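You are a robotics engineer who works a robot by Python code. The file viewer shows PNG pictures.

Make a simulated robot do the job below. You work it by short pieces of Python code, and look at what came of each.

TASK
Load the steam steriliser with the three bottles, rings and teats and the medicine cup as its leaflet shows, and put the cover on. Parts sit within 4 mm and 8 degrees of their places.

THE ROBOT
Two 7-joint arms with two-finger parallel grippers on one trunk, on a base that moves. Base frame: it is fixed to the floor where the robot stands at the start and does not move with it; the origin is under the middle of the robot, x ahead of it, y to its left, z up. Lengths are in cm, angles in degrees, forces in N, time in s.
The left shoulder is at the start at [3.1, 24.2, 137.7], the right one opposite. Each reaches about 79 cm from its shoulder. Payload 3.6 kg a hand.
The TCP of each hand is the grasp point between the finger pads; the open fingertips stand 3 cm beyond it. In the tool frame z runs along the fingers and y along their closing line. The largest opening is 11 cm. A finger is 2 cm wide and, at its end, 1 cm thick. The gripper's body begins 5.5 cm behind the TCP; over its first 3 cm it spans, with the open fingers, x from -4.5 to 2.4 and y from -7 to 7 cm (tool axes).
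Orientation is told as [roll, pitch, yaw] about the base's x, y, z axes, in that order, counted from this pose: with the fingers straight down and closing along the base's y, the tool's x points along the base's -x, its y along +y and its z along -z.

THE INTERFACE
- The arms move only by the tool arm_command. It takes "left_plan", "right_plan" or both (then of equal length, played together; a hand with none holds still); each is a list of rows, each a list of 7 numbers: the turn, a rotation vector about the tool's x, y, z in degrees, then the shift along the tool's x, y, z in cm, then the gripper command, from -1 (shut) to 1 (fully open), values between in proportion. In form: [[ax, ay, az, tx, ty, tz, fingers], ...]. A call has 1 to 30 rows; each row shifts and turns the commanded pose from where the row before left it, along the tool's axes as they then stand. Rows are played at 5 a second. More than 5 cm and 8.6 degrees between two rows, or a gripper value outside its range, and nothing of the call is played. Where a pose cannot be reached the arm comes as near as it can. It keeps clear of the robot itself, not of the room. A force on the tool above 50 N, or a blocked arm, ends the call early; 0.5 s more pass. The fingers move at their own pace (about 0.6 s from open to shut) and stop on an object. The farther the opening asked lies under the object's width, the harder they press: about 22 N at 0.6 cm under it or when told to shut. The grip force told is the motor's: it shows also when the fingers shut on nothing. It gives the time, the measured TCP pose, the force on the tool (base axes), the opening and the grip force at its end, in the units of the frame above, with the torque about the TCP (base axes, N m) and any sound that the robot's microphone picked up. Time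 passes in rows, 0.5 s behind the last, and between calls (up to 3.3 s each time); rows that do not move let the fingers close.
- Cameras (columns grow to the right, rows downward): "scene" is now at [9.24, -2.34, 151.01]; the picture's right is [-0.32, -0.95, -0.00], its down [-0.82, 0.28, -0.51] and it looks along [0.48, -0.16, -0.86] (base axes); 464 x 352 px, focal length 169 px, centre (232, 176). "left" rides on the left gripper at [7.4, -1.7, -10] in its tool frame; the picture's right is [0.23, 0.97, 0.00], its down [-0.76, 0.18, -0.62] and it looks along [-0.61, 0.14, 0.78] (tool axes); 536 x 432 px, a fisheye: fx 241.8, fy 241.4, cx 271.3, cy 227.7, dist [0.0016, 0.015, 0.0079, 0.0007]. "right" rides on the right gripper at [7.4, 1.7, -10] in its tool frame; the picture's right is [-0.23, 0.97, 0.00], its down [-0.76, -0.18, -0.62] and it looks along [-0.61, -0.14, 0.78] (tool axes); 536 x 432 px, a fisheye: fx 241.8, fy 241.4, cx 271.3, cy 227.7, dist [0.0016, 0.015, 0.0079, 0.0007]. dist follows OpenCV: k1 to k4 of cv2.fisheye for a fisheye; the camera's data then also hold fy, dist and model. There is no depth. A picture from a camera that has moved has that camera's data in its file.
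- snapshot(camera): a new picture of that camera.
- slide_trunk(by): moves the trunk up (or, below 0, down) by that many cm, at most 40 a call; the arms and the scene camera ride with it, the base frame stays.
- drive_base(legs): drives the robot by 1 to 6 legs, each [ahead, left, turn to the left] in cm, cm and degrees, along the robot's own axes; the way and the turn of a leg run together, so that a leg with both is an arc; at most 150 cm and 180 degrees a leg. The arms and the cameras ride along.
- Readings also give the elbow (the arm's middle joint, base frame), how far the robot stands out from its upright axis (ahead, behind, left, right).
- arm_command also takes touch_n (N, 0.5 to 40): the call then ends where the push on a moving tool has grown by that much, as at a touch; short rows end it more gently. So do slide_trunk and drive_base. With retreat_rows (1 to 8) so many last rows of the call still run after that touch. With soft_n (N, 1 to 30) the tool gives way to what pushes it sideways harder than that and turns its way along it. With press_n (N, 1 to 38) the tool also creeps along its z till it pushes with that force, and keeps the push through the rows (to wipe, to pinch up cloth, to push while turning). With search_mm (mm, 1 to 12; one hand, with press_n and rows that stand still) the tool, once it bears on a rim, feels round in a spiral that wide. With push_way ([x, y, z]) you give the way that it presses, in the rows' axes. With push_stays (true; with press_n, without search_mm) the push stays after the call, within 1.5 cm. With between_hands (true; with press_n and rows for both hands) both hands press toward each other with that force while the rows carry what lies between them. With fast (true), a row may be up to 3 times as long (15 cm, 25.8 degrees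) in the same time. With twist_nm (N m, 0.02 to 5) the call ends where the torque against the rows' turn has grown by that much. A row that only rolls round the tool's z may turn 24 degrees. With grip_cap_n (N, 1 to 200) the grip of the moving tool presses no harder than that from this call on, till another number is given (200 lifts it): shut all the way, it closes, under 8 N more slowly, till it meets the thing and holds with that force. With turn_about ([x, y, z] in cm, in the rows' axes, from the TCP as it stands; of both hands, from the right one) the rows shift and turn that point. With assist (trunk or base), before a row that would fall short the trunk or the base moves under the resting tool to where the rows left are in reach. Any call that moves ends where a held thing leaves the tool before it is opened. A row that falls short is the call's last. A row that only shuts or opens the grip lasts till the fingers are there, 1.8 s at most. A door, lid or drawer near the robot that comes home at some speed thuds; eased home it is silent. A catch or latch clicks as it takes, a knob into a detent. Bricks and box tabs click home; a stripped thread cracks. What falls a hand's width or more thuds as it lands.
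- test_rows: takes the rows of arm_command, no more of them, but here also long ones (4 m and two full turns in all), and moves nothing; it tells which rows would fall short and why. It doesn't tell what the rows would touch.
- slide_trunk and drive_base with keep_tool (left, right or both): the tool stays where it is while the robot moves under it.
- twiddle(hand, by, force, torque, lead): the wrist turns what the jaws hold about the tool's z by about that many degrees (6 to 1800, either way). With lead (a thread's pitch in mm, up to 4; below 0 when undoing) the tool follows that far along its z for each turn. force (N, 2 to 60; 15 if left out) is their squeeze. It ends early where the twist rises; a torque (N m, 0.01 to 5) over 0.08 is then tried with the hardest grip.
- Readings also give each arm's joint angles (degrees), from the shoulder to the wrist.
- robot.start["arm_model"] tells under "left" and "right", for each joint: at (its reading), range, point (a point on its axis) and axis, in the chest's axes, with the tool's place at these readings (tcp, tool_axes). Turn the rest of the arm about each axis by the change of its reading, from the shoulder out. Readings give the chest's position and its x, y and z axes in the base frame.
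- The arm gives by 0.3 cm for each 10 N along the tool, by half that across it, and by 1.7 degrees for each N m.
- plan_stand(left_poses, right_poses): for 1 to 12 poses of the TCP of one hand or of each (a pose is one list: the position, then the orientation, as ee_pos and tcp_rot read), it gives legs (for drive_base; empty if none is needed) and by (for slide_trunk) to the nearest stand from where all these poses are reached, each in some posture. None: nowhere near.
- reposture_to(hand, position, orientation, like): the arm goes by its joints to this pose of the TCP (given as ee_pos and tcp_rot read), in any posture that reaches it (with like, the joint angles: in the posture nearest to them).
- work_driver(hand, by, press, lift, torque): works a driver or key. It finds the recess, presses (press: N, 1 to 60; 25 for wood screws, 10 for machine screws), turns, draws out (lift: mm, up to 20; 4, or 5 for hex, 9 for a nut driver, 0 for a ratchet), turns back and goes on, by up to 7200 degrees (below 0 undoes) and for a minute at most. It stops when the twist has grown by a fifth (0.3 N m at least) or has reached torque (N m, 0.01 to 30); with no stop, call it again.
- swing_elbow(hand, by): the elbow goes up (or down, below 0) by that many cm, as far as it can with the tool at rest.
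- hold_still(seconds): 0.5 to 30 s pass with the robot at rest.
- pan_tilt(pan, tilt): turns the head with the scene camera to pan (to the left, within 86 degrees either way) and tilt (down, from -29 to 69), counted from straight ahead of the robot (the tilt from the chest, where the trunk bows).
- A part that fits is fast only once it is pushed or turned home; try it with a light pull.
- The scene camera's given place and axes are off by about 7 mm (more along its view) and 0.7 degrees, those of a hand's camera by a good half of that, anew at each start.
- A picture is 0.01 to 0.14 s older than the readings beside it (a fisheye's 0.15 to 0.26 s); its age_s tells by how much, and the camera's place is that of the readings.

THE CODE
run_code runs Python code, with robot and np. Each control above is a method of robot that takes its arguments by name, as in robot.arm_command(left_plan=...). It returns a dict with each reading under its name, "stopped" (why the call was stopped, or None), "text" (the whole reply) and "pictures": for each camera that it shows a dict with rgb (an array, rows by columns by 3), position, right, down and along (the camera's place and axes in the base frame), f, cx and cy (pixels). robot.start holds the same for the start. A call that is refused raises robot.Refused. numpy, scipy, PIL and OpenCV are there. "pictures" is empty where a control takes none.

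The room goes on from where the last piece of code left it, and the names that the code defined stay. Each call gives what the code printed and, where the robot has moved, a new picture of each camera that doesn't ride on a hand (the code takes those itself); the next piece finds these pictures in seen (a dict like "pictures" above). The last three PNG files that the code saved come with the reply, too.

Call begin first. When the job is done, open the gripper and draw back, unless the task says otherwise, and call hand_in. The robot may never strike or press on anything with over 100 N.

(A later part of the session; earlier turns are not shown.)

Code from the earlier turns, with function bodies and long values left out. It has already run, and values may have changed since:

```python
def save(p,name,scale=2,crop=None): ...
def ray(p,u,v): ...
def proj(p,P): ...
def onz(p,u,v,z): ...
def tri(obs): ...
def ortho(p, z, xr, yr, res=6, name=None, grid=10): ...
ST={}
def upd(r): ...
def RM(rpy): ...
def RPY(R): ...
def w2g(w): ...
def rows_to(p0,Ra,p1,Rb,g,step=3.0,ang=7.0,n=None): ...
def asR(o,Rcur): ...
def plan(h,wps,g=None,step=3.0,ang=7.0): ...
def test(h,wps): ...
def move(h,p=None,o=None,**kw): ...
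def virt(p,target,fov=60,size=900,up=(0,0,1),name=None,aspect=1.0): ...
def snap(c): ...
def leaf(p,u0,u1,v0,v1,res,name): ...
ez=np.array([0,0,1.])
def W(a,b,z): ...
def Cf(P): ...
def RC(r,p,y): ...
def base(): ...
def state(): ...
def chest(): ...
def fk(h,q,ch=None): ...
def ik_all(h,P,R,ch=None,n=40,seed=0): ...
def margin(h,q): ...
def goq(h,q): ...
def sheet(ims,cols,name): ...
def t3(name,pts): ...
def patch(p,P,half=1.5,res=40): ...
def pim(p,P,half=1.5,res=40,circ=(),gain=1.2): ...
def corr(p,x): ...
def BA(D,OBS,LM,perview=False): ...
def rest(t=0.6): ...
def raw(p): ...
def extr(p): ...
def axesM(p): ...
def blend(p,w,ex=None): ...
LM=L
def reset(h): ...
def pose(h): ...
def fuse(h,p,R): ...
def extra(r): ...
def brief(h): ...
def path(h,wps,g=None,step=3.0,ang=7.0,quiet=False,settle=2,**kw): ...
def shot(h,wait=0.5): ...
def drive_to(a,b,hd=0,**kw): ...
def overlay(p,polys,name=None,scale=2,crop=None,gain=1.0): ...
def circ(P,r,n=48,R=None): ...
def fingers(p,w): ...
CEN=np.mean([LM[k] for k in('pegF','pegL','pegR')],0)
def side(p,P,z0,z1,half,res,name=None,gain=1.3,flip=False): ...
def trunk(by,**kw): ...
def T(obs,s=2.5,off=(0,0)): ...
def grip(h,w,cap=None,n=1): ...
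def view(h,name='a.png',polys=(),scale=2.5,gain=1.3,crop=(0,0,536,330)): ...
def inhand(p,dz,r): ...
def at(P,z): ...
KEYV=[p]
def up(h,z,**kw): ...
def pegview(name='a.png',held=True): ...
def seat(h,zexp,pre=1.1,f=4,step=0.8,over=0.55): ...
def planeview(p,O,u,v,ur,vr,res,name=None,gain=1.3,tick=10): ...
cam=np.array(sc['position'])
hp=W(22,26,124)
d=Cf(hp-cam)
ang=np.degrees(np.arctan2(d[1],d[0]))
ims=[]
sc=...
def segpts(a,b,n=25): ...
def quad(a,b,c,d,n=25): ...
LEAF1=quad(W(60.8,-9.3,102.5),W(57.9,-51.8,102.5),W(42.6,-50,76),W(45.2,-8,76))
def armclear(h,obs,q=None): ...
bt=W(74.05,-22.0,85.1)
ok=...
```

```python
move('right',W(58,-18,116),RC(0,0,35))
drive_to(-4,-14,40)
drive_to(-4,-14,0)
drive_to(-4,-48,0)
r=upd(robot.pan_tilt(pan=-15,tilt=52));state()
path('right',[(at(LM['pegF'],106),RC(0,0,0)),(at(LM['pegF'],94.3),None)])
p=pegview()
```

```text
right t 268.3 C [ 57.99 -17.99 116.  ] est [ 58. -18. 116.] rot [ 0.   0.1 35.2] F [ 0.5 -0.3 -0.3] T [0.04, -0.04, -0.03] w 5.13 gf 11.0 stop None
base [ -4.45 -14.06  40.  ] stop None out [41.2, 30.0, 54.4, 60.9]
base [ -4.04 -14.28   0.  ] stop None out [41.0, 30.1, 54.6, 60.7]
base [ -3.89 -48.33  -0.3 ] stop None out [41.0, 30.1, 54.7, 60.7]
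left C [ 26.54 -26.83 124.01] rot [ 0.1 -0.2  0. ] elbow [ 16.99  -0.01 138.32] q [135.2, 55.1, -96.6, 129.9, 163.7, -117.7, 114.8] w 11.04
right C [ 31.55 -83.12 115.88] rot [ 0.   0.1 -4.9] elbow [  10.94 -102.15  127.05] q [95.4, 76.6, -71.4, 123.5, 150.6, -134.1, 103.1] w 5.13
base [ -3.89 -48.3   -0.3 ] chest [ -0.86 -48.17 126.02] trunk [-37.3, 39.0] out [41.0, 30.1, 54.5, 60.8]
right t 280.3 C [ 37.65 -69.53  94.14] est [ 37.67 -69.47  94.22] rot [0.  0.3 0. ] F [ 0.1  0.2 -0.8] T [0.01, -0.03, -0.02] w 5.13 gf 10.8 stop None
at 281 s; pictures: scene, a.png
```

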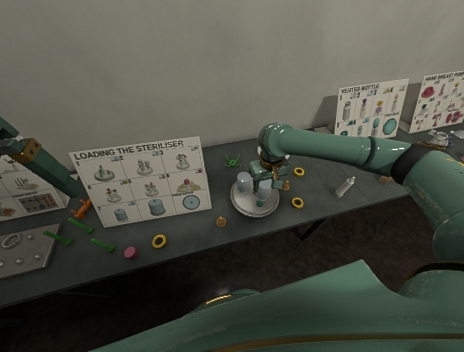

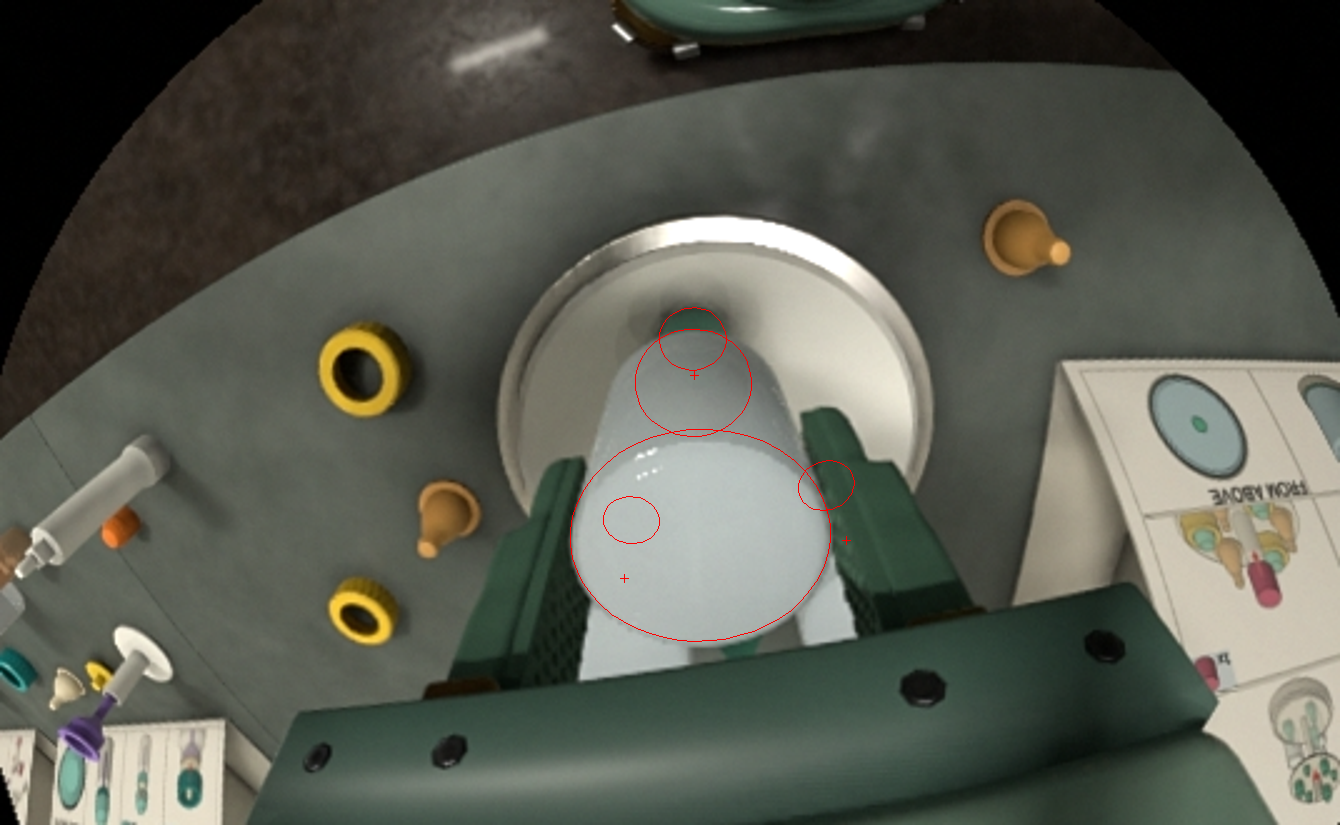

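```python
if seat('right',88.85):
    grip('right',7.0);up('right',94,step=1.5);up('right',103)
    move('right',W(48,-68,103),RC(0,0,0))
    p=view('right','a.png',[circ(at(LM[k],89.35),2.6) for k in('pegR','pegL','pegF')]);KEYV.append(p)
    KC=at(CEN,92.1)
    sheet([pim(q,KC,2,110,(1.0,),1.2) for q in KEYV],3,'b.png')
```

```text
right t 282.9 C [ 37.74 -69.53  90.03] est [ 37.7  -69.49  89.98] rot [-0.1  0.3  0. ] F [ 0.2  0.5 -0.5] T [0.02, 0.01, 0.01] w 5.13 gf 10.4 stop None
   >> stopped in row 9 (right hand): the force on the tool changed by as much as was asked; the commanded pose now lies on the row's line, as far along as the tool got
right t 285.3 C [ 37.64 -69.59  88.68] est [ 37.64 -69.59  88.68] rot [-0.1  0.3  0. ] F [ 1.  -0.3  1.4] T [0.04, 0.0, -0.02] w 5.13 gf 10.7 stop stopped in row 9 (right hand): the force on the tool changed by as much as was asked; the commanded pose now lies on the row's line, as far along as the tool got
seat z 88.68 expected 88.85 ok True
right t 286.0 C [ 37.61 -69.57  88.67] est [ 37.7  -69.49  88.68] rot [-0.1  0.3  0. ] F [-0.  -0.8 -0.7] T [0.02, 0.0, -0.01] w 7.05 gf 0.1 stop None
right t 287.3 C [ 37.52 -69.54  94.05] est [ 37.65 -69.5   94.01] rot [-0.1  0.3  0. ] F [ 0.4  0.1 -0.7] T [-0.01, -0.01, 0.03] w 7.05 gf 0.2 stop None
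right t 288.5 C [ 37.53 -69.4  103.18] est [ 37.63 -69.48 103.04] rot [-0.1  0.3  0. ] F [ 0.3 -0.4 -0.3] T [0.04, 0.03, 0.01] w 7.05 gf 0.1 stop None
right t 290.2 C [ 48.07 -68.08 102.88] est [ 48.01 -68.02 102.98] rot [-0.2  0.   0.1] F [0.5 0.  0.2] T [-0.01, 0.03, 0.0] w 7.05 gf 0.1 stop None
at 291 s; pictures: scene, a.png, b.png
```

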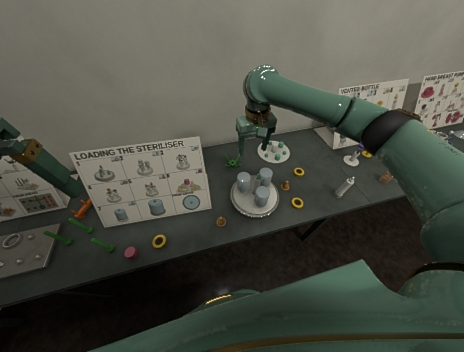

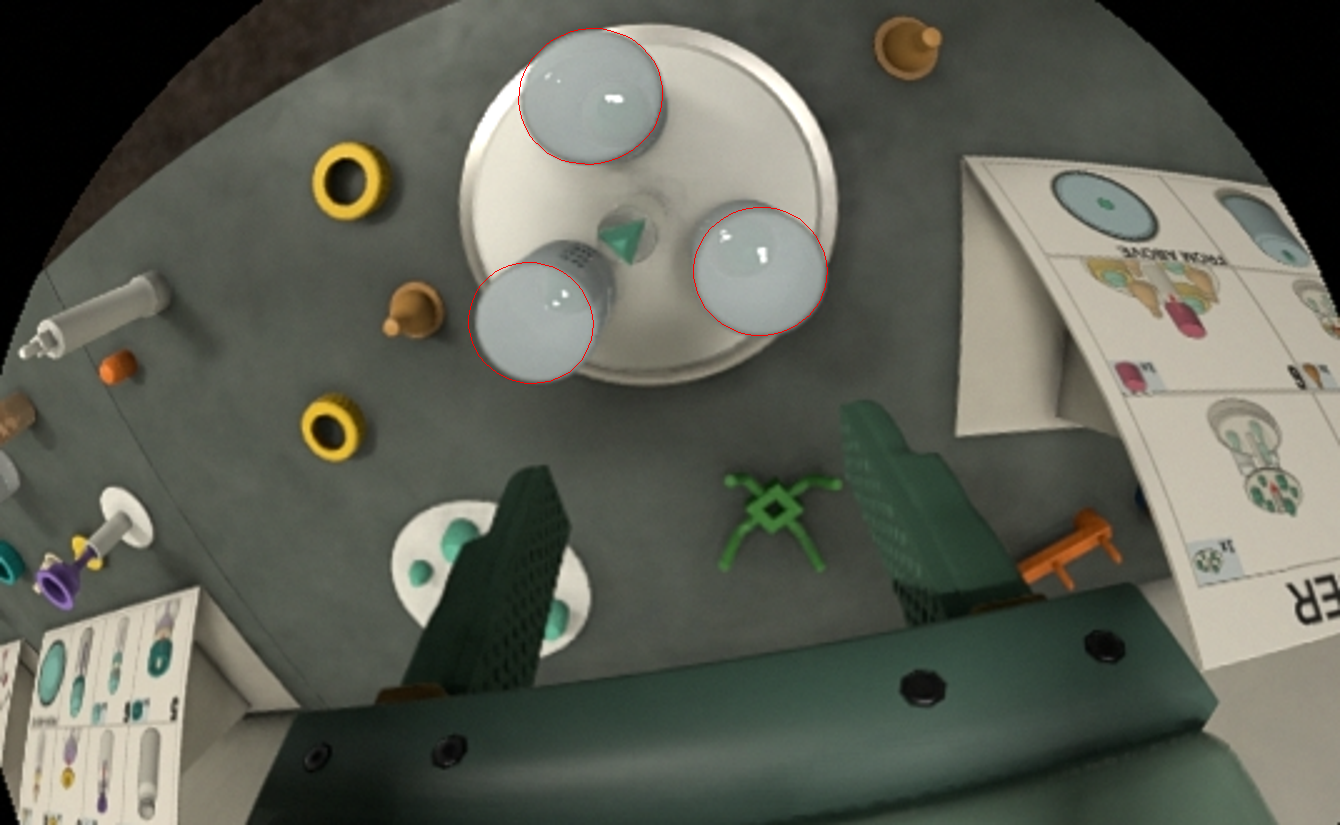

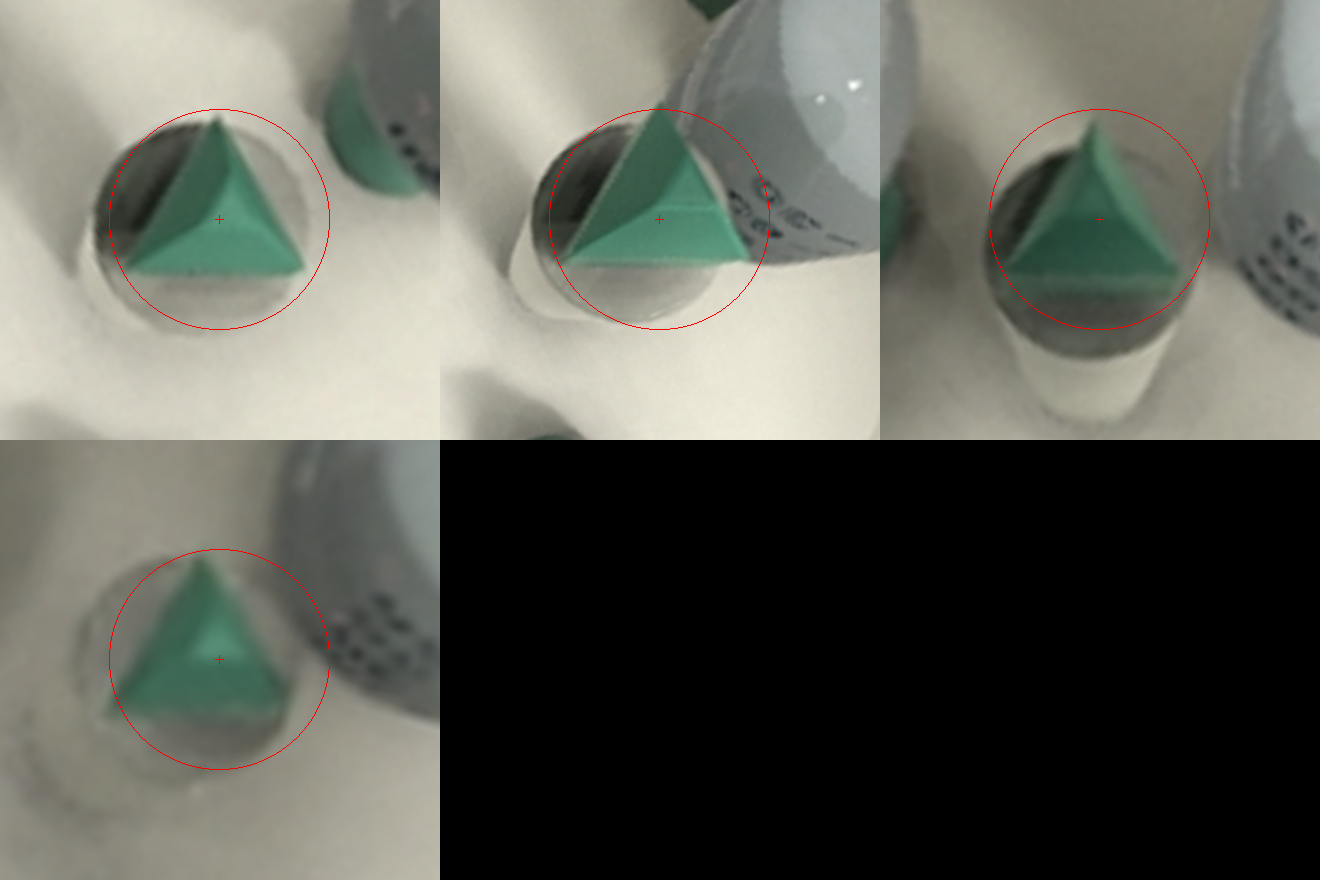

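```python
move('right',W(40,-72,110),RC(0,0,0))
drive_to(7,-62,15);state()
G=[]
for (a,b,z,r_,p_,y_) in [(72,-88,94,0,0,0),(70,-86,93,0,0,-45),(70,-89,93,0,0,60),(60,-88,89,0,-35,0)]:
    wp=[(W(a,b,max(z,100) if not G else z),RC(r_,p_,y_)),(W(a,b,z),None)]
    if 'every row' not in test('right',wp)['text']: continue
    path('right',wp,g=w2g(9));G.append(shot('right'))
sheet([overlay(p,[],None,2,(100,0,450,300),1.2) for p in G],2,'a.png')
```

```text
right t 292.0 C [ 40.04 -71.97 110.  ] est [ 40.01 -71.99 110.  ] rot [-0.2 -0.1  0.1] F [ 1.1  0.5 -0.3] T [0.0, -0.03, 0.05] w 7.05 gf 0.1 stop None
base [  8.91 -60.12  15.4 ] stop None out [49.5, 30.1, 54.6, 53.7]
left C [ 32.54 -31.38 123.93] rot [ 0.1 -0.2 15.3] elbow [ 15.95  -7.97 138.34] q [134.7, 55.1, -96.7, 130.1, 163.2, -117.5, 114.7] w 11.04
right C [ 57.41 -71.53 110.06] rot [-0.3 -0.1 15.3] elbow [ 46.86 -97.96 124.18] q [88.3, 51.3, -75.6, 110.8, 132.7, -124.6, 102.5] w 7.05
base [  8.9  -60.11  15.4 ] chest [ 11.62 -59.05 126.12] trunk [-37.5, 38.8] out [49.5, 30.1, 54.6, 53.7]
   >> every row is in reach
right t 297.7 C [ 71.85 -88.04  93.95] est [ 71.92 -88.02  93.97] rot [0.1 0.1 0. ] F [ 0.  -0.1  0.8] T [0.04, -0.02, -0.01] w 9.06 gf 0.1 stop None
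   >> every row is in reach
right t 300.3 C [ 70.   -85.9   93.08] est [ 70.   -85.97  93.03] rot [ -0.1   0.  -45. ] F [ 0.1 -0.9  0.5] T [0.02, 0.03, -0.03] w 9.06 gf 0.0 stop None
   >> every row is in reach
right t 304.7 C [ 69.98 -89.02  92.91] est [ 69.99 -89.01  92.98] rot [ 0.  -0.1 59.9] F [-0.2  0.9 -0.8] T [-0.02, 0.02, -0.01] w 9.06 gf 0.0 stop None
   >> every row is in reach
right t 307.9 C [ 60.02 -87.76  88.99] est [ 60.   -87.95  89.  ] rot [  0. -35.   0.] F [-0.3 -0.7 -0.2] T [0.03, -0.02, -0.02] w 9.06 gf 0.0 stop None
at 308 s; pictures: scene, a.png
```

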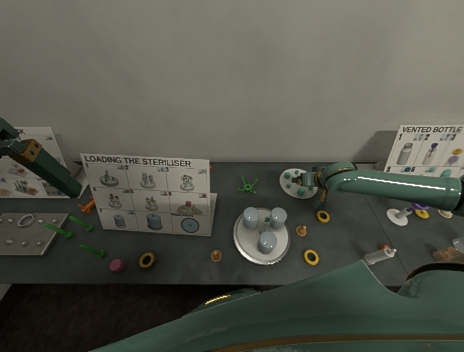

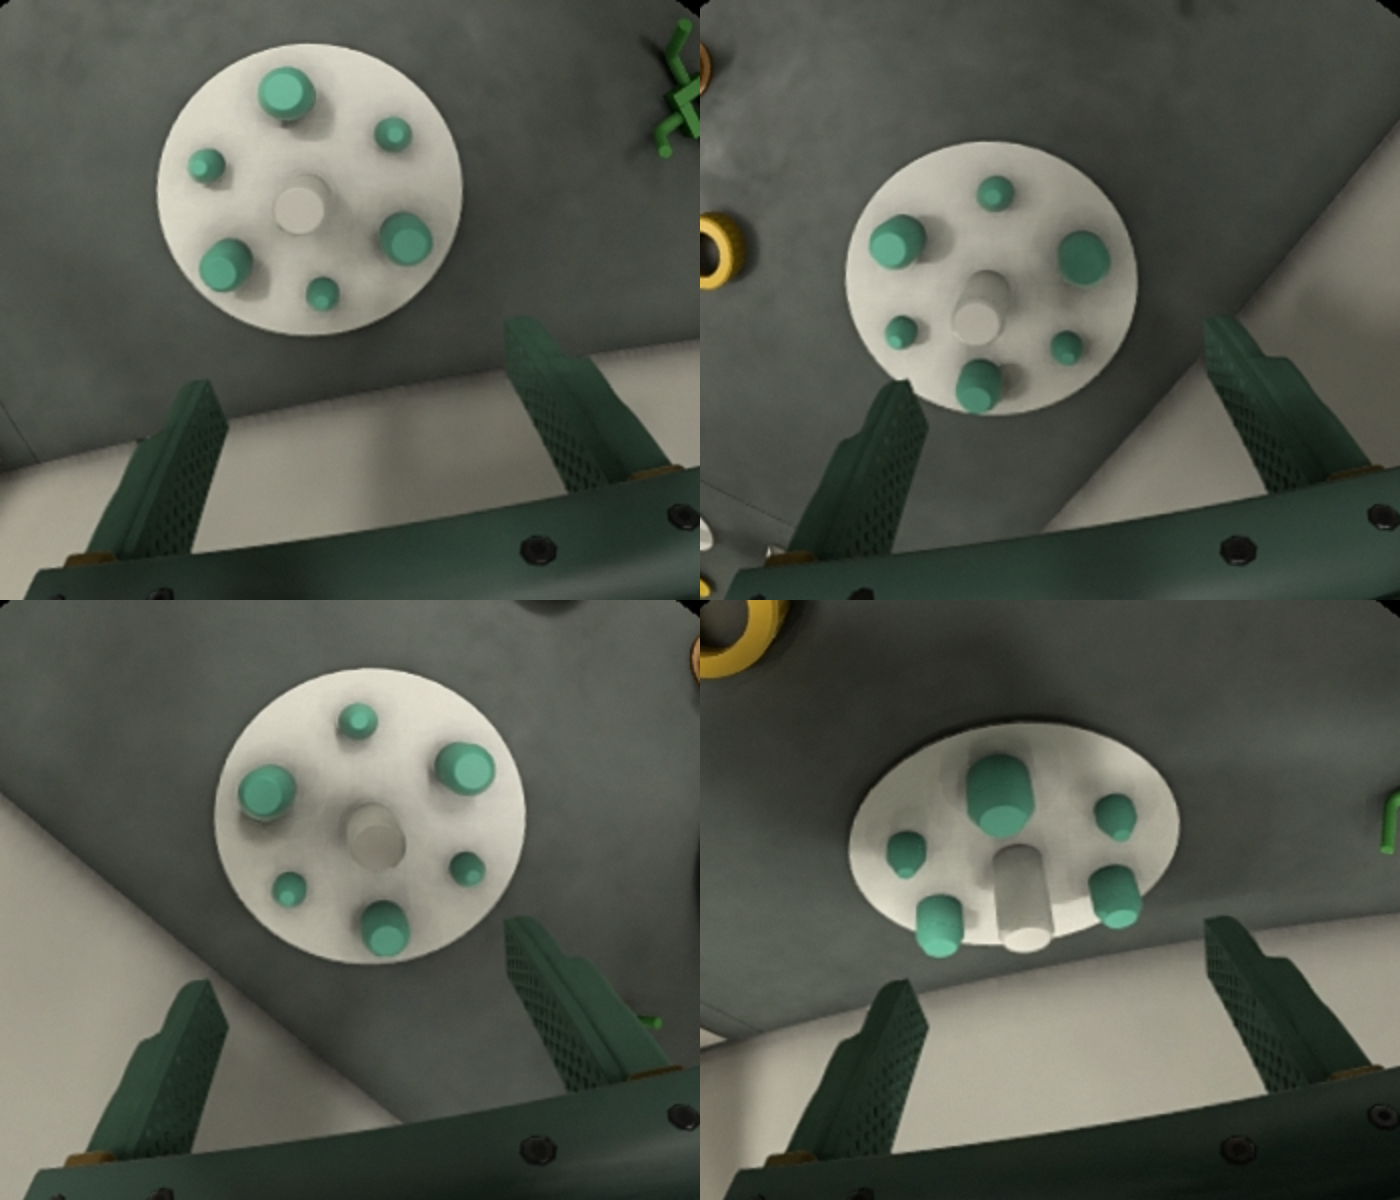

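```python
offs=[(0,0),(700,0),(0,600),(700,600)]
def T4(pts): return T([(G[i],u-offs[i][0],v-offs[i][1]) for i,(u,v) in enumerate(pts)],2,(100,0))
HUB=T4([(299,210),(977,322),(380,848),(1027,939)])
UB=[T4([(285,92),(890,247),(473,771),(1003,822)]),T4([(408,246),(1086,263),(262,796),(1121,918)]),T4([(220,271),(976,400),(387,942),(941,949)])]
US=[T4([(395,134),(995,197),(358,720),(1121,835)]),T4([(199,167),(896,338),(472,875),(906,871)]),T4([(321,301),(1068,355),(286,897)])]
cen=np.mean(UB,0);print(Cf(cen),Cf(np.mean(US,0)))
for P in UB+US:
    d=Cf(P-cen);print(np.hypot(*d[:2]),np.degrees(np.arctan2(d[1],d[0])))
sheet([side(G[3],P,75,83,3,70) for P in(HUB,UB[0],US[0])]+[pim(G[i],HUB,2.1,100,(1.2,)) for i in range(3)],3,'a.png')
sheet([pim(G[i],at(cen,76.4),9,25,(7.8,)) for i in range(3)],3,'b.png')
```

```text
[ 67.94 -89.59  81.38] [0.05, 0.04, 0.1, 0.09]
[ 62.2  -89.07  79.15] [0.06, 0.07, 0.04, 0.08]
[ 70.97 -87.39  79.26] [2.46, 2.66, 7.52, 2.47]
[ 68.53 -91.34  84.56] [1.76, 0.87, 4.21, 4.06]
[ 65.21 -86.92  78.46] [2.53, 2.62, 7.52, 2.46]
[ 64.06 -90.96  83.46] [1.94, 0.83, 4.34, 4.0]
[ 73.82 -90.15  77.94] [0.07, 0.1, 0.08]
[ 67.23 -89.27  80.99] [ 67.7  -89.35  79.95]
5.036850435751762 177.74388369909082
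4.181993229300266 26.655819380372435
2.445704780921278 -58.01659890111217
3.0948104881197582 130.7649136368593
3.5929430005528697 -151.8820194936547
6.644793842179914 -7.679102753979849
at 308 s; pictures: a.png, b.png
```

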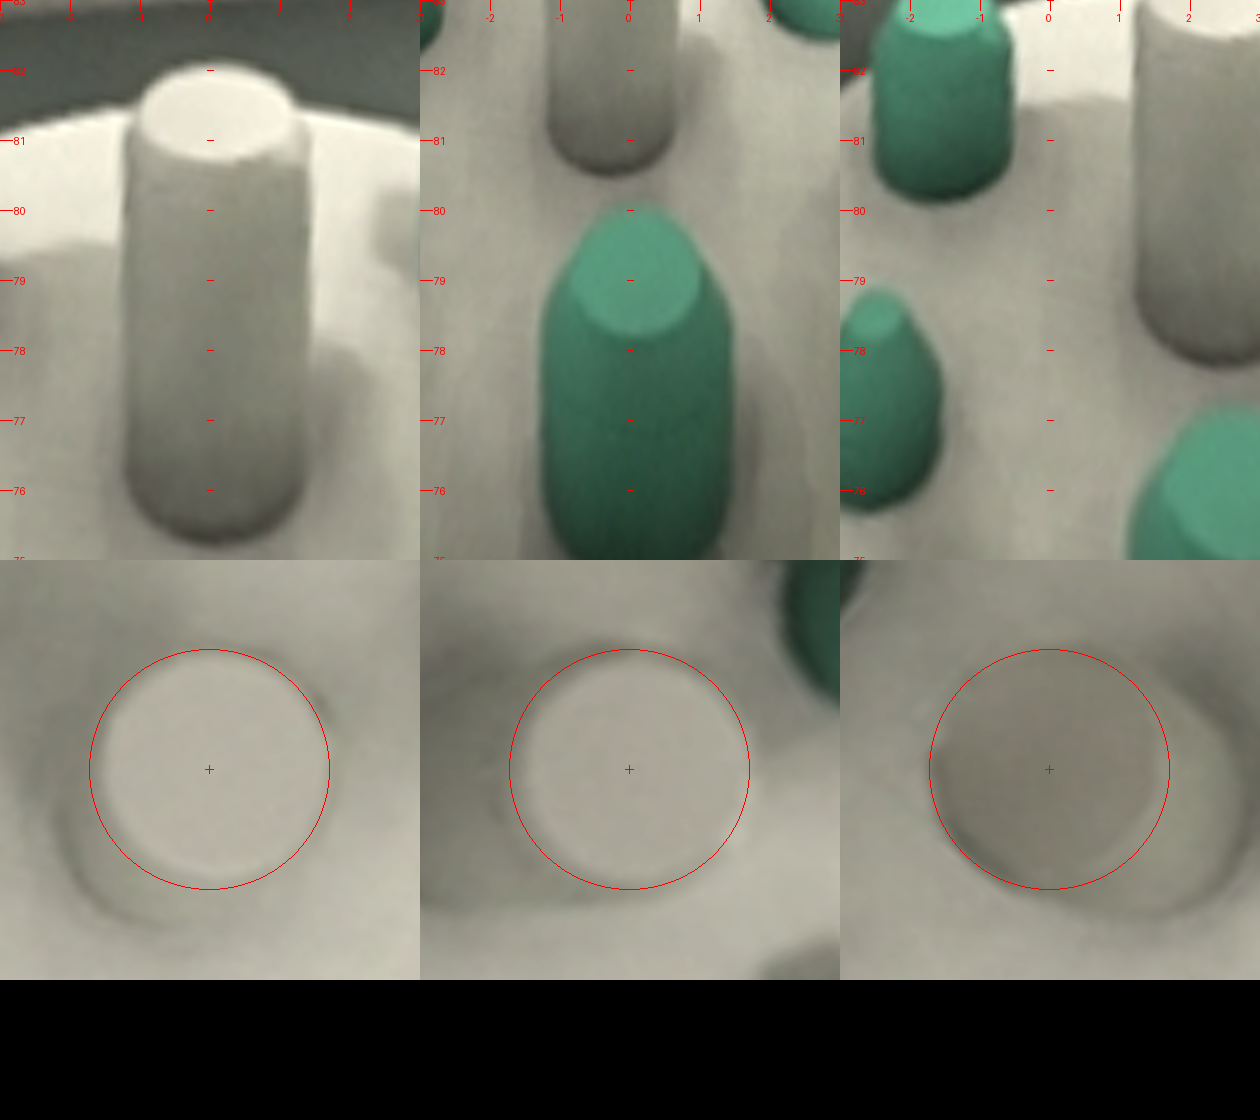

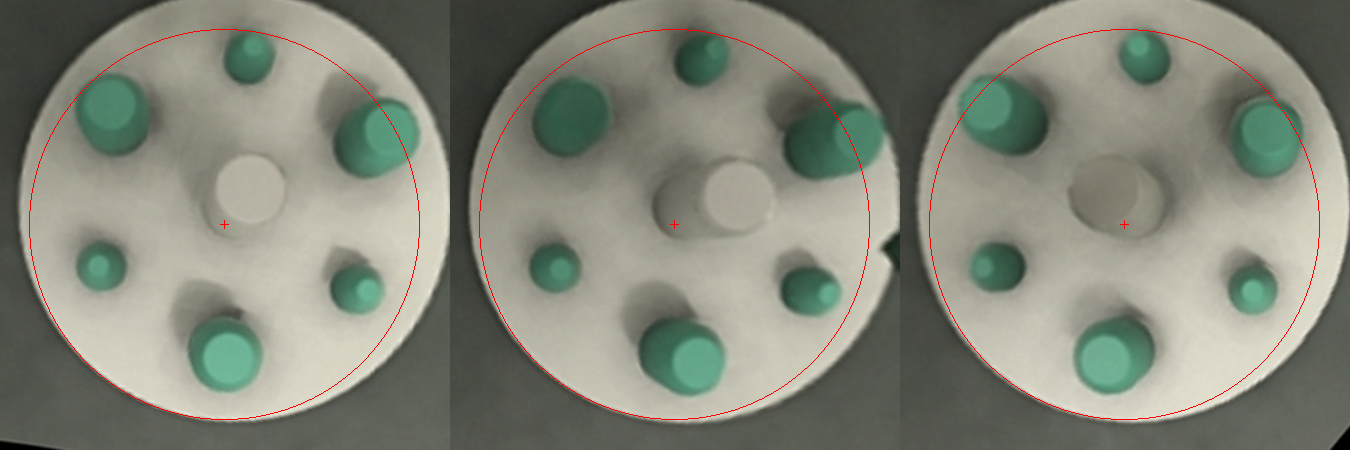

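```python
UB=[T4([(285,92),(890,247),(473,771),(1003,822)]),T4([(408,246),(1086,263),(387,942),(1121,918)]),T4([(220,271),(976,400),(262,796),(941,949)])]
US=[T4([(395,134),(995,197),(472,875),(1121,835)]),T4([(199,167),(896,338),(358,720),(906,871)]),T4([(321,301),(1068,355),(286,897)])]
cen=np.mean(UB,0);print(Cf(cen),Cf(np.mean(US,0)))
for P in UB+US:
    d=Cf(P-cen);print(np.hypot(*d[:2]),np.degrees(np.arctan2(d[1],d[0])))
sheet([side(G[3],P,75,83,3,70) for P in(UB[1],US[0],US[1])],3,'a.png')
sheet([pim(G[i],at(cen,76.4),9,25,(8.5,)) for i in range(3)],3,'b.png')
```

```text
[ 62.2  -89.07  79.15] [0.06, 0.07, 0.04, 0.08]
[ 71.33 -84.83  79.12] [0.11, 0.14, 0.09, 0.05]
[ 70.39 -94.89  79.22] [0.08, 0.01, 0.08, 0.04]
[ 65.56 -84.38  78.17] [0.03, 0.07, 0.05, 0.03]
[ 64.62 -94.39  78.07] [0.07, 0.16, 0.04, 0.06]
[ 73.82 -90.15  77.94] [0.07, 0.1, 0.08]
[ 67.97 -89.59  79.16] [ 68.   -89.64  78.06]
5.799947802007792 174.78485867464295
5.827228352339545 54.83236917448033
5.817810384927031 -65.42400444818233
5.744417509485003 114.81634079526609
5.857206094185016 -124.97615059559375
5.868893577930826 -5.465602911572378
at 308 s; pictures: a.png, b.png
```

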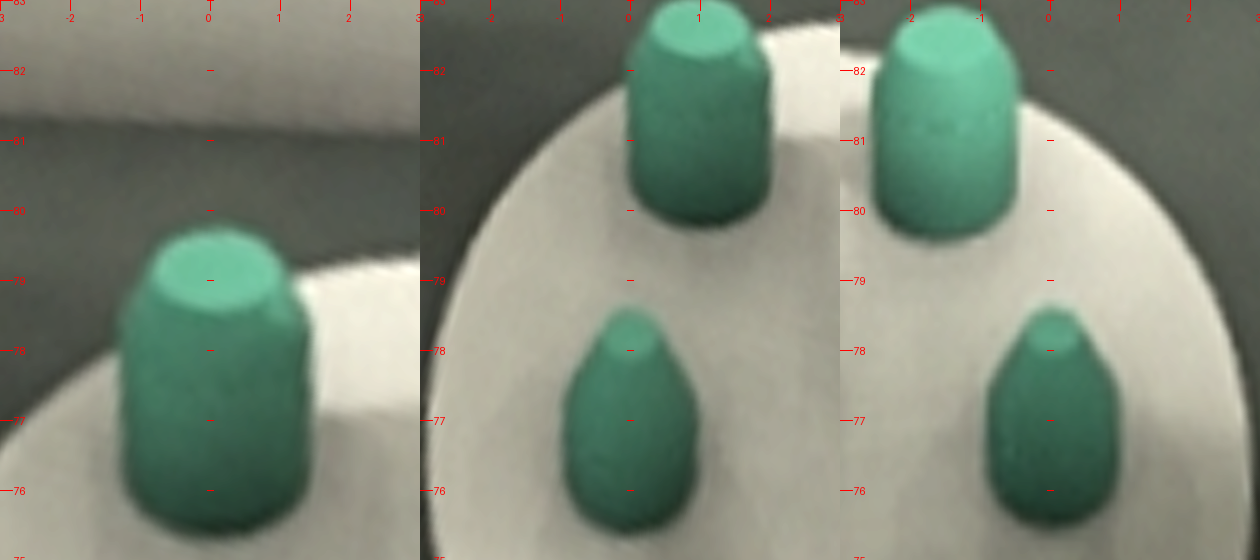

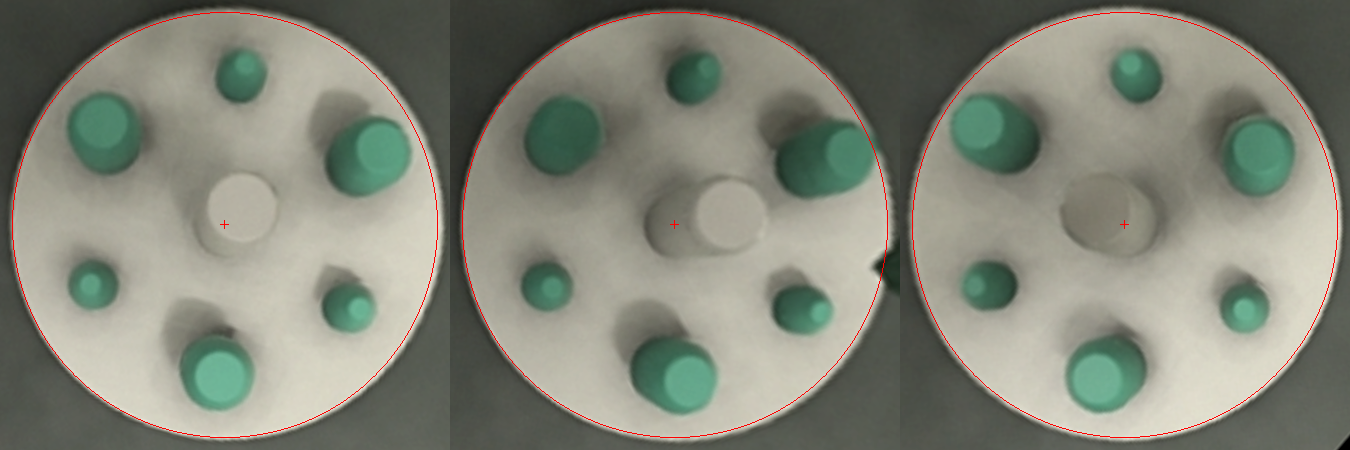

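```python
TC=W(67.97,-89.6,81.35)
path('right',[(W(64,-89,93),RC(0,-10,-3)),(at(TC,88),RC(0,0,-5.25))],g=w2g(4.6))
up('right',80.6,touch_n=5,step=1)
p=view('right','a.png',[circ(TC,1.1),circ(at(TC,76.45),1.3),circ(at(TC,76.45),8.6)]+UB+US)
```

```text
right t 310.4 C [ 68.04 -89.62  87.89] est [ 67.98 -89.6   87.98] rot [ 0.2  0.  -5.2] F [0.3 0.2 0.1] T [-0.02, 0.02, 0.0] w 4.65 gf 0.0 stop None
right t 314.1 C [ 67.93 -89.59  80.62] est [ 67.97 -89.6   80.6 ] rot [ 0.3 -0.1 -5.3] F [ 0.4 -0.2 -0.1] T [-0.01, -0.02, -0.02] w 4.65 gf 0.2 stop None
at 315 s; pictures: scene, a.png
```

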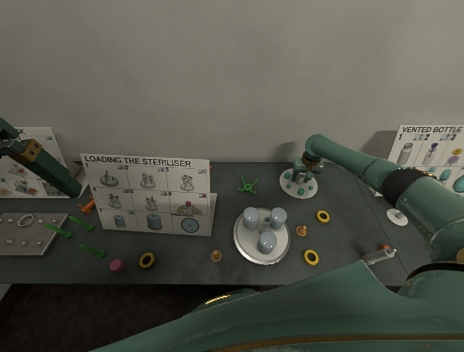

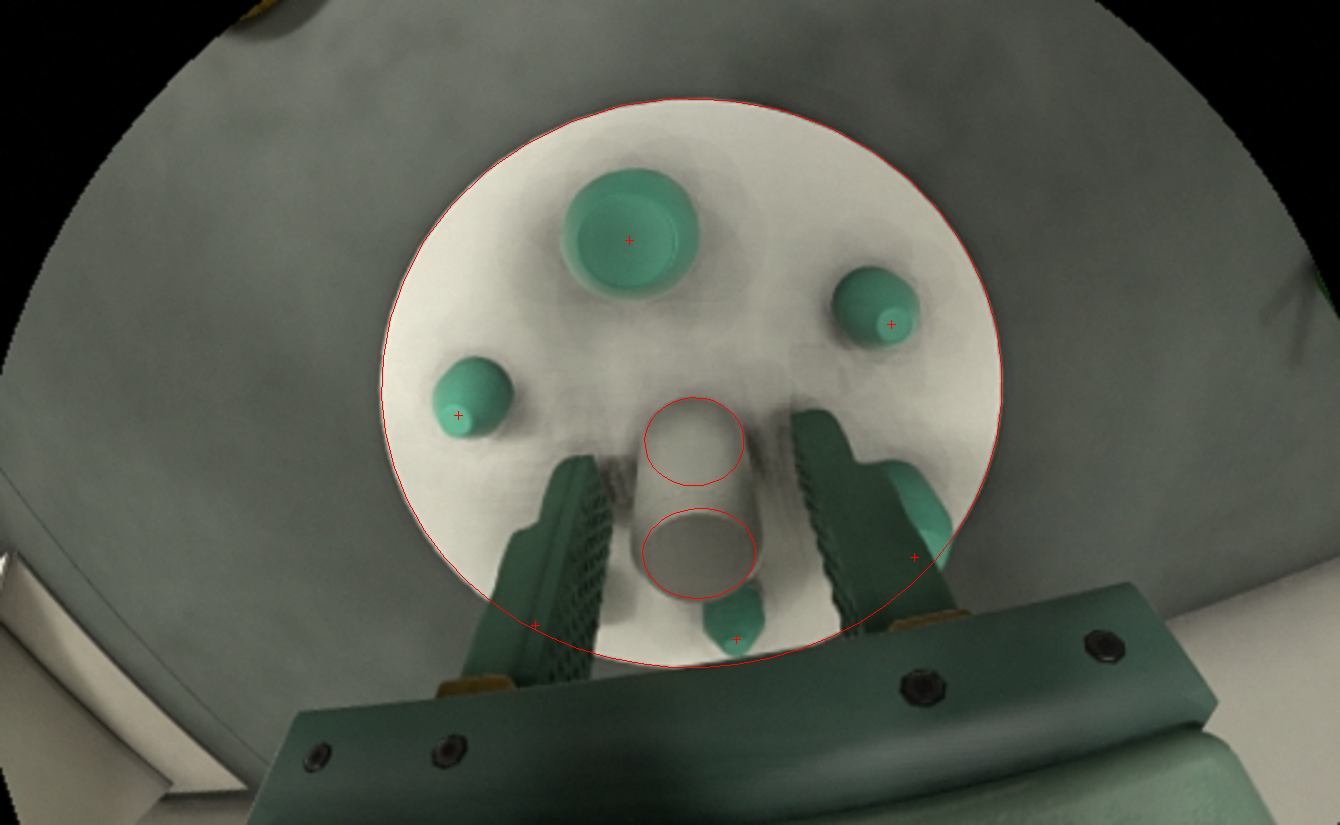

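```python
pg,Rg=p['tcp'],p['R']
TRAYpts=[circ(TC,1.1),circ(at(TC,76.45),1.3),circ(at(TC,76.45),8.6)]+UB+US
TRAYloc=[(np.atleast_2d(P)-pg)@Rg for P in TRAYpts]
grip('right',0,cap=20)
up('right',84,step=1.2);up('right',104)
def held(p,loc): return [p['tcp']+P@p['R'].T for P in loc]
p=shot('right');overlay(p,held(p,TRAYloc),'a.png',2.5,(0,0,536,330),1.3);
```

```text
right t 315.4 C [ 67.97 -89.52  80.74] est [ 67.97 -89.6   80.6 ] rot [ 0.3 -0.1 -5.3] F [0.7 0.2 1.5] T [0.15, 0.03, 0.02] w 2.64 gf 22.2 stop None
right t 316.7 C [ 67.96 -89.56  84.11] est [ 67.97 -89.59  84.02] rot [ 0.2  0.  -5.3] F [ 0.1 -0.4 -1.5] T [0.0, -0.01, 0.02] w 2.64 gf 22.2 stop None
right t 319.2 C [ 67.96 -89.5  103.98] est [ 67.97 -89.58 104.  ] rot [ 0.2 -0.1 -5.3] F [-0.2 -0.3 -2.2] T [0.01, 0.02, 0.06] w 2.64 gf 22.1 stop None
at 320 s; pictures: scene, a.png
```

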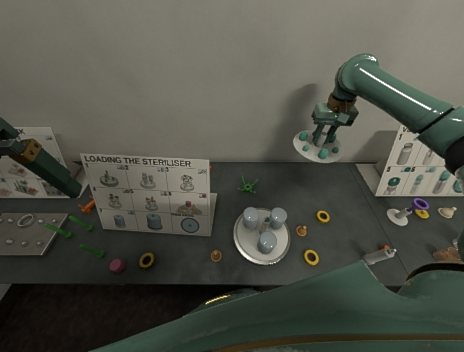

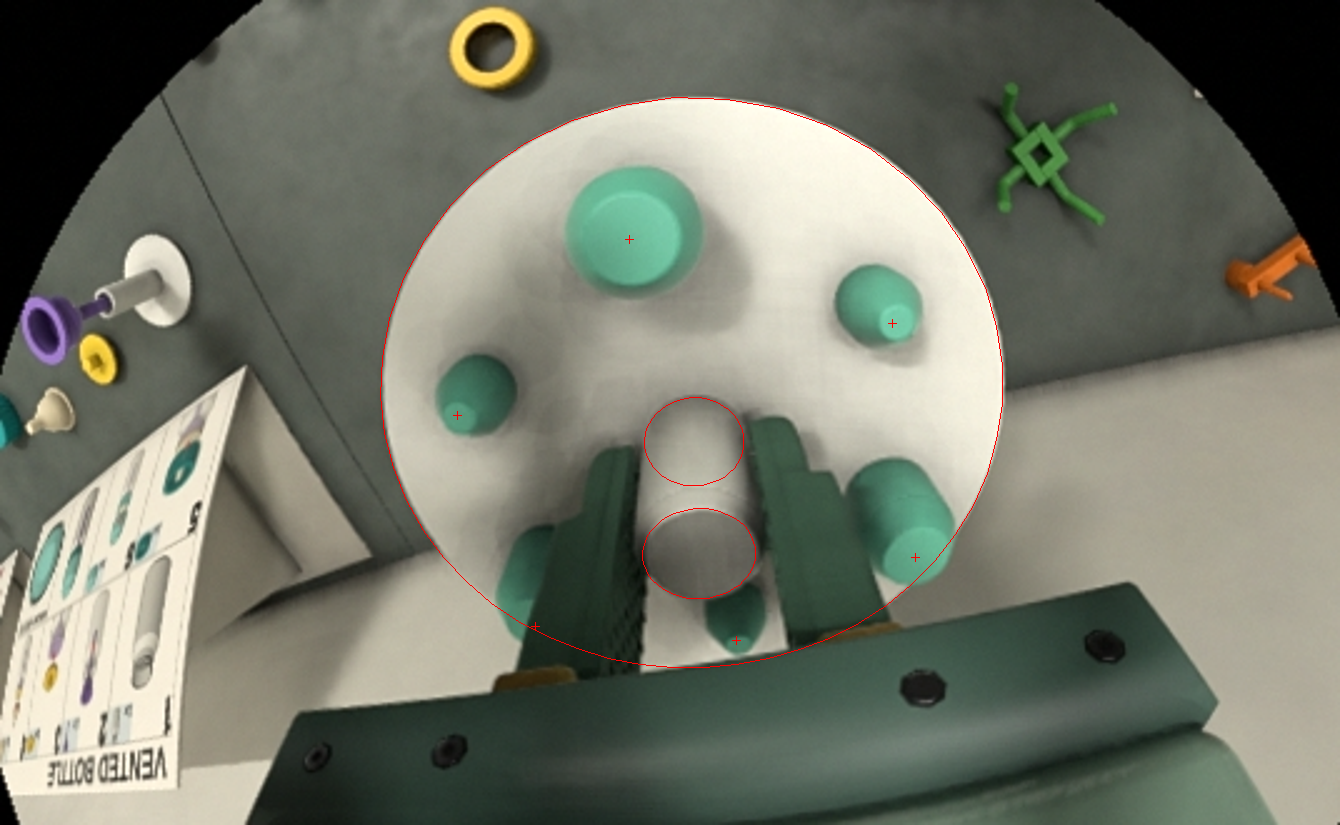

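```python
move('right',W(60,-76,106),RC(0,0,10))
drive_to(-4,-48,15.4);drive_to(-4,-48,0)
KEY=W(43.09,-69.44,0)
path('right',[(at(KEY,104),RC(0,0,-0.5)),(at(KEY,98.6),None)])
p=shot('right');overlay(p,held(p,TRAYloc)+[LM[k] for k in('teatL','teatR','ringA','ringB')]+[circ(at(CEN,79.3),10.3)],'a.png',2.5,(0,0,536,330),1.3);
r=upd(robot.pan_tilt(pan=-25,tilt=45));sc=snap('scene');save(sc,'b.png',6,(150,100,320,260))
```

```text
right t 321.5 C [ 59.92 -75.79 105.97] est [ 59.98 -75.96 105.99] rot [ 0.1  0.1 10. ] F [ 0.2  0.1 -1.6] T [-0.01, 0.0, 0.02] w 2.64 gf 21.4 stop None
base [ -4.5  -48.21  15.1 ] stop None out [50.8, 31.3, 54.5, 55.8]
base [ -3.72 -47.53   0.2 ] stop None out [50.7, 31.6, 54.6, 55.6]
right t 327.6 C [ 43.06 -69.38  98.59] est [ 43.07 -69.41  98.59] rot [-0.1 -0.1 -0.5] F [-0.6 -0.6 -1.9] T [0.02, -0.01, 0.01] w 2.64 gf 22.4 stop None
at 329 s; pictures: scene, a.png, b.png
```

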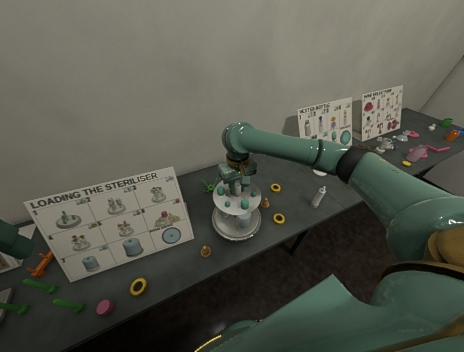

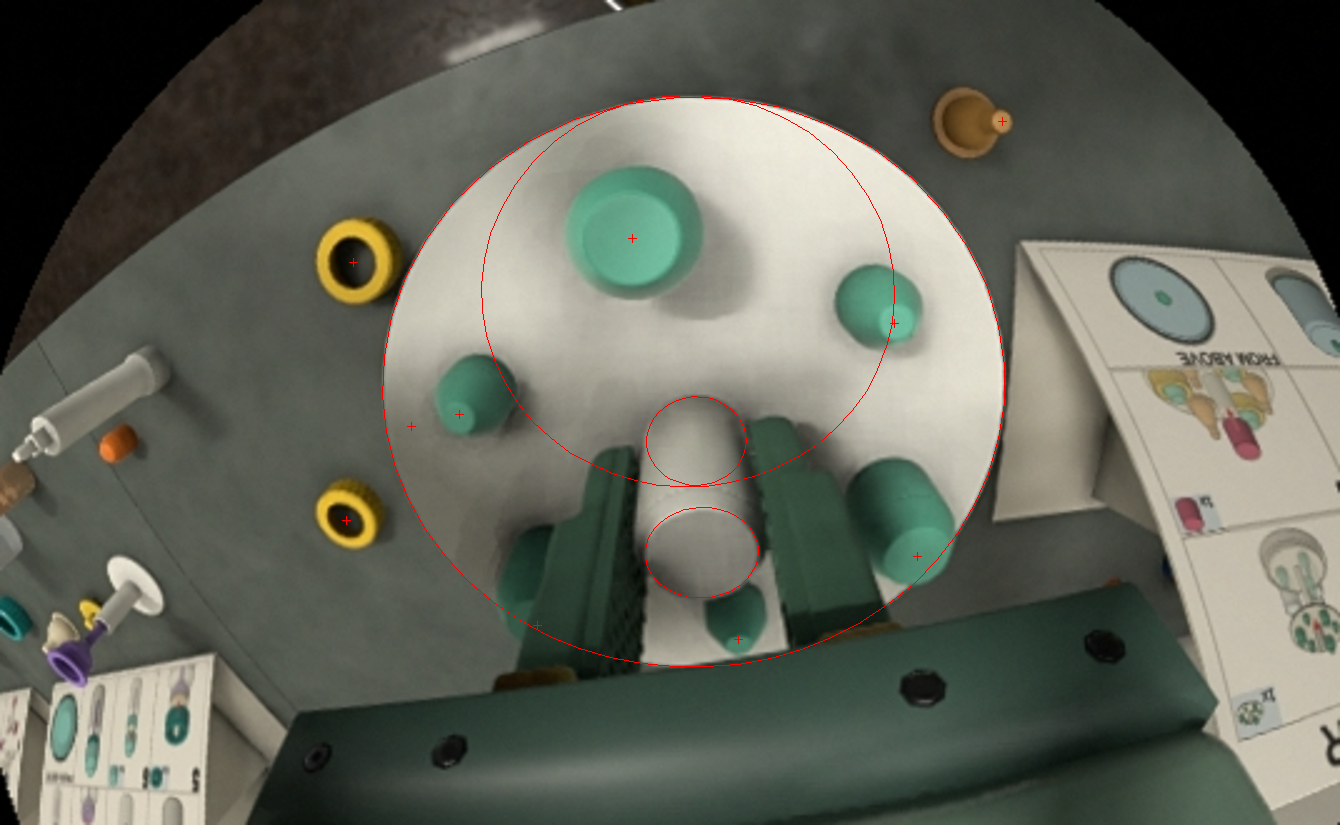

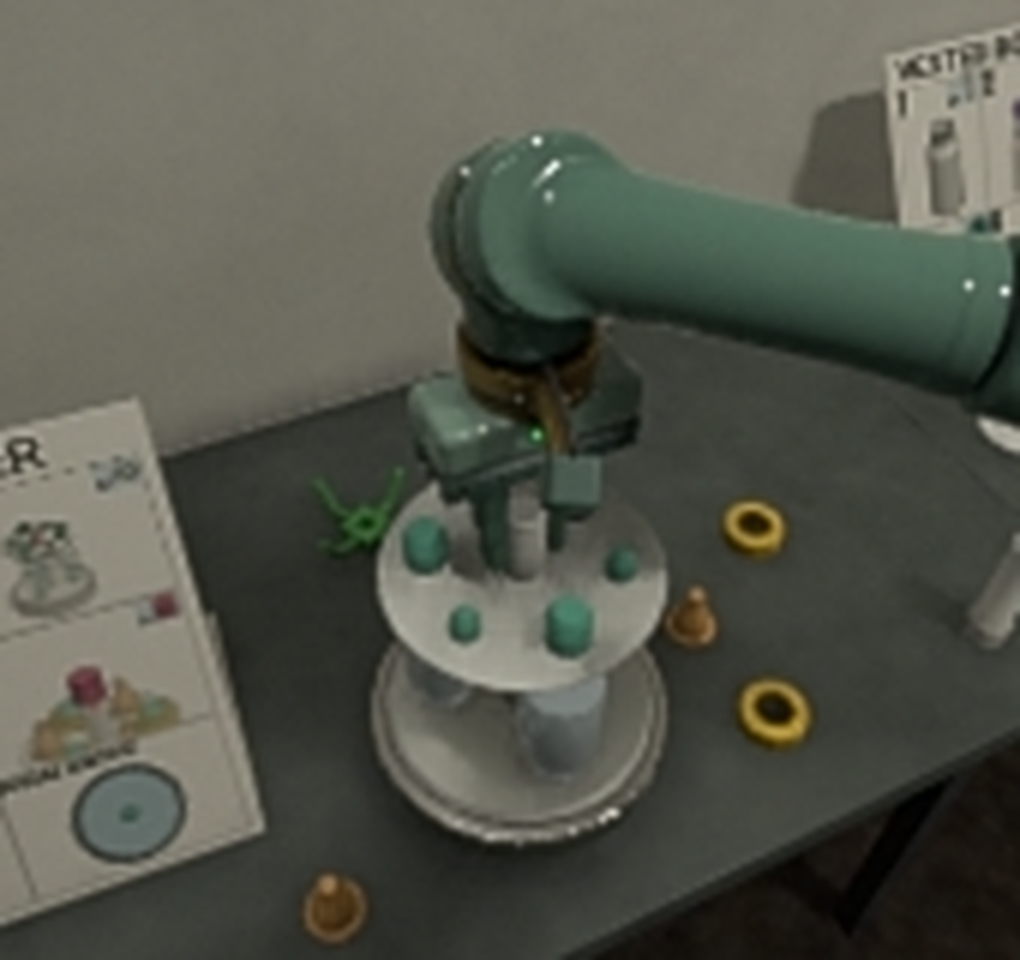

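```python
up('right',96.2,touch_n=4,step=0.25)
if not ST['stopped']: up('right',94.7,touch_n=5,step=0.15)
rest(.6);brief('right')
p=shot('right');overlay(p,held(p,TRAYloc)+[LM[k] for k in('teatL','teatR','ringA','ringB')],'a.png',2.5,(0,0,536,330),1.3);
```

```text
right t 332.1 C [ 43.29 -69.38  96.16] est [ 43.15 -69.4   96.19] rot [-0.1 -0.1 -0.5] F [ 1.1 -1.5 -1.3] T [-0.04, -0.02, 0.0] w 2.64 gf 22.1 stop None
   >> stopped in row 9 (right hand): the force on the tool changed by as much as was asked; the commanded pose now lies on the row's line, as far along as the tool got
right t 334.4 C [ 43.09 -69.49  95.27] est [ 43.09 -69.49  95.27] rot [-0.1 -0.1 -0.5] F [-0.4  0.7 -0.8] T [0.01, -0.04, 0.01] w 2.64 gf 21.9 stop stopped in row 9 (right hand): the force on the tool changed by as much as was asked; the commanded pose now lies on the row's line, as far along as the tool got
right t 335.1 C [ 43.1  -69.51  95.28] est [ 43.15 -69.4   95.27] rot [-0.1 -0.1 -0.5] F [-1.3  1.8 -0.7] T [-0.02, 0.01, -0.02] w 2.64 gf 22.8 stop None
at 336 s; pictures: scene, a.png
```

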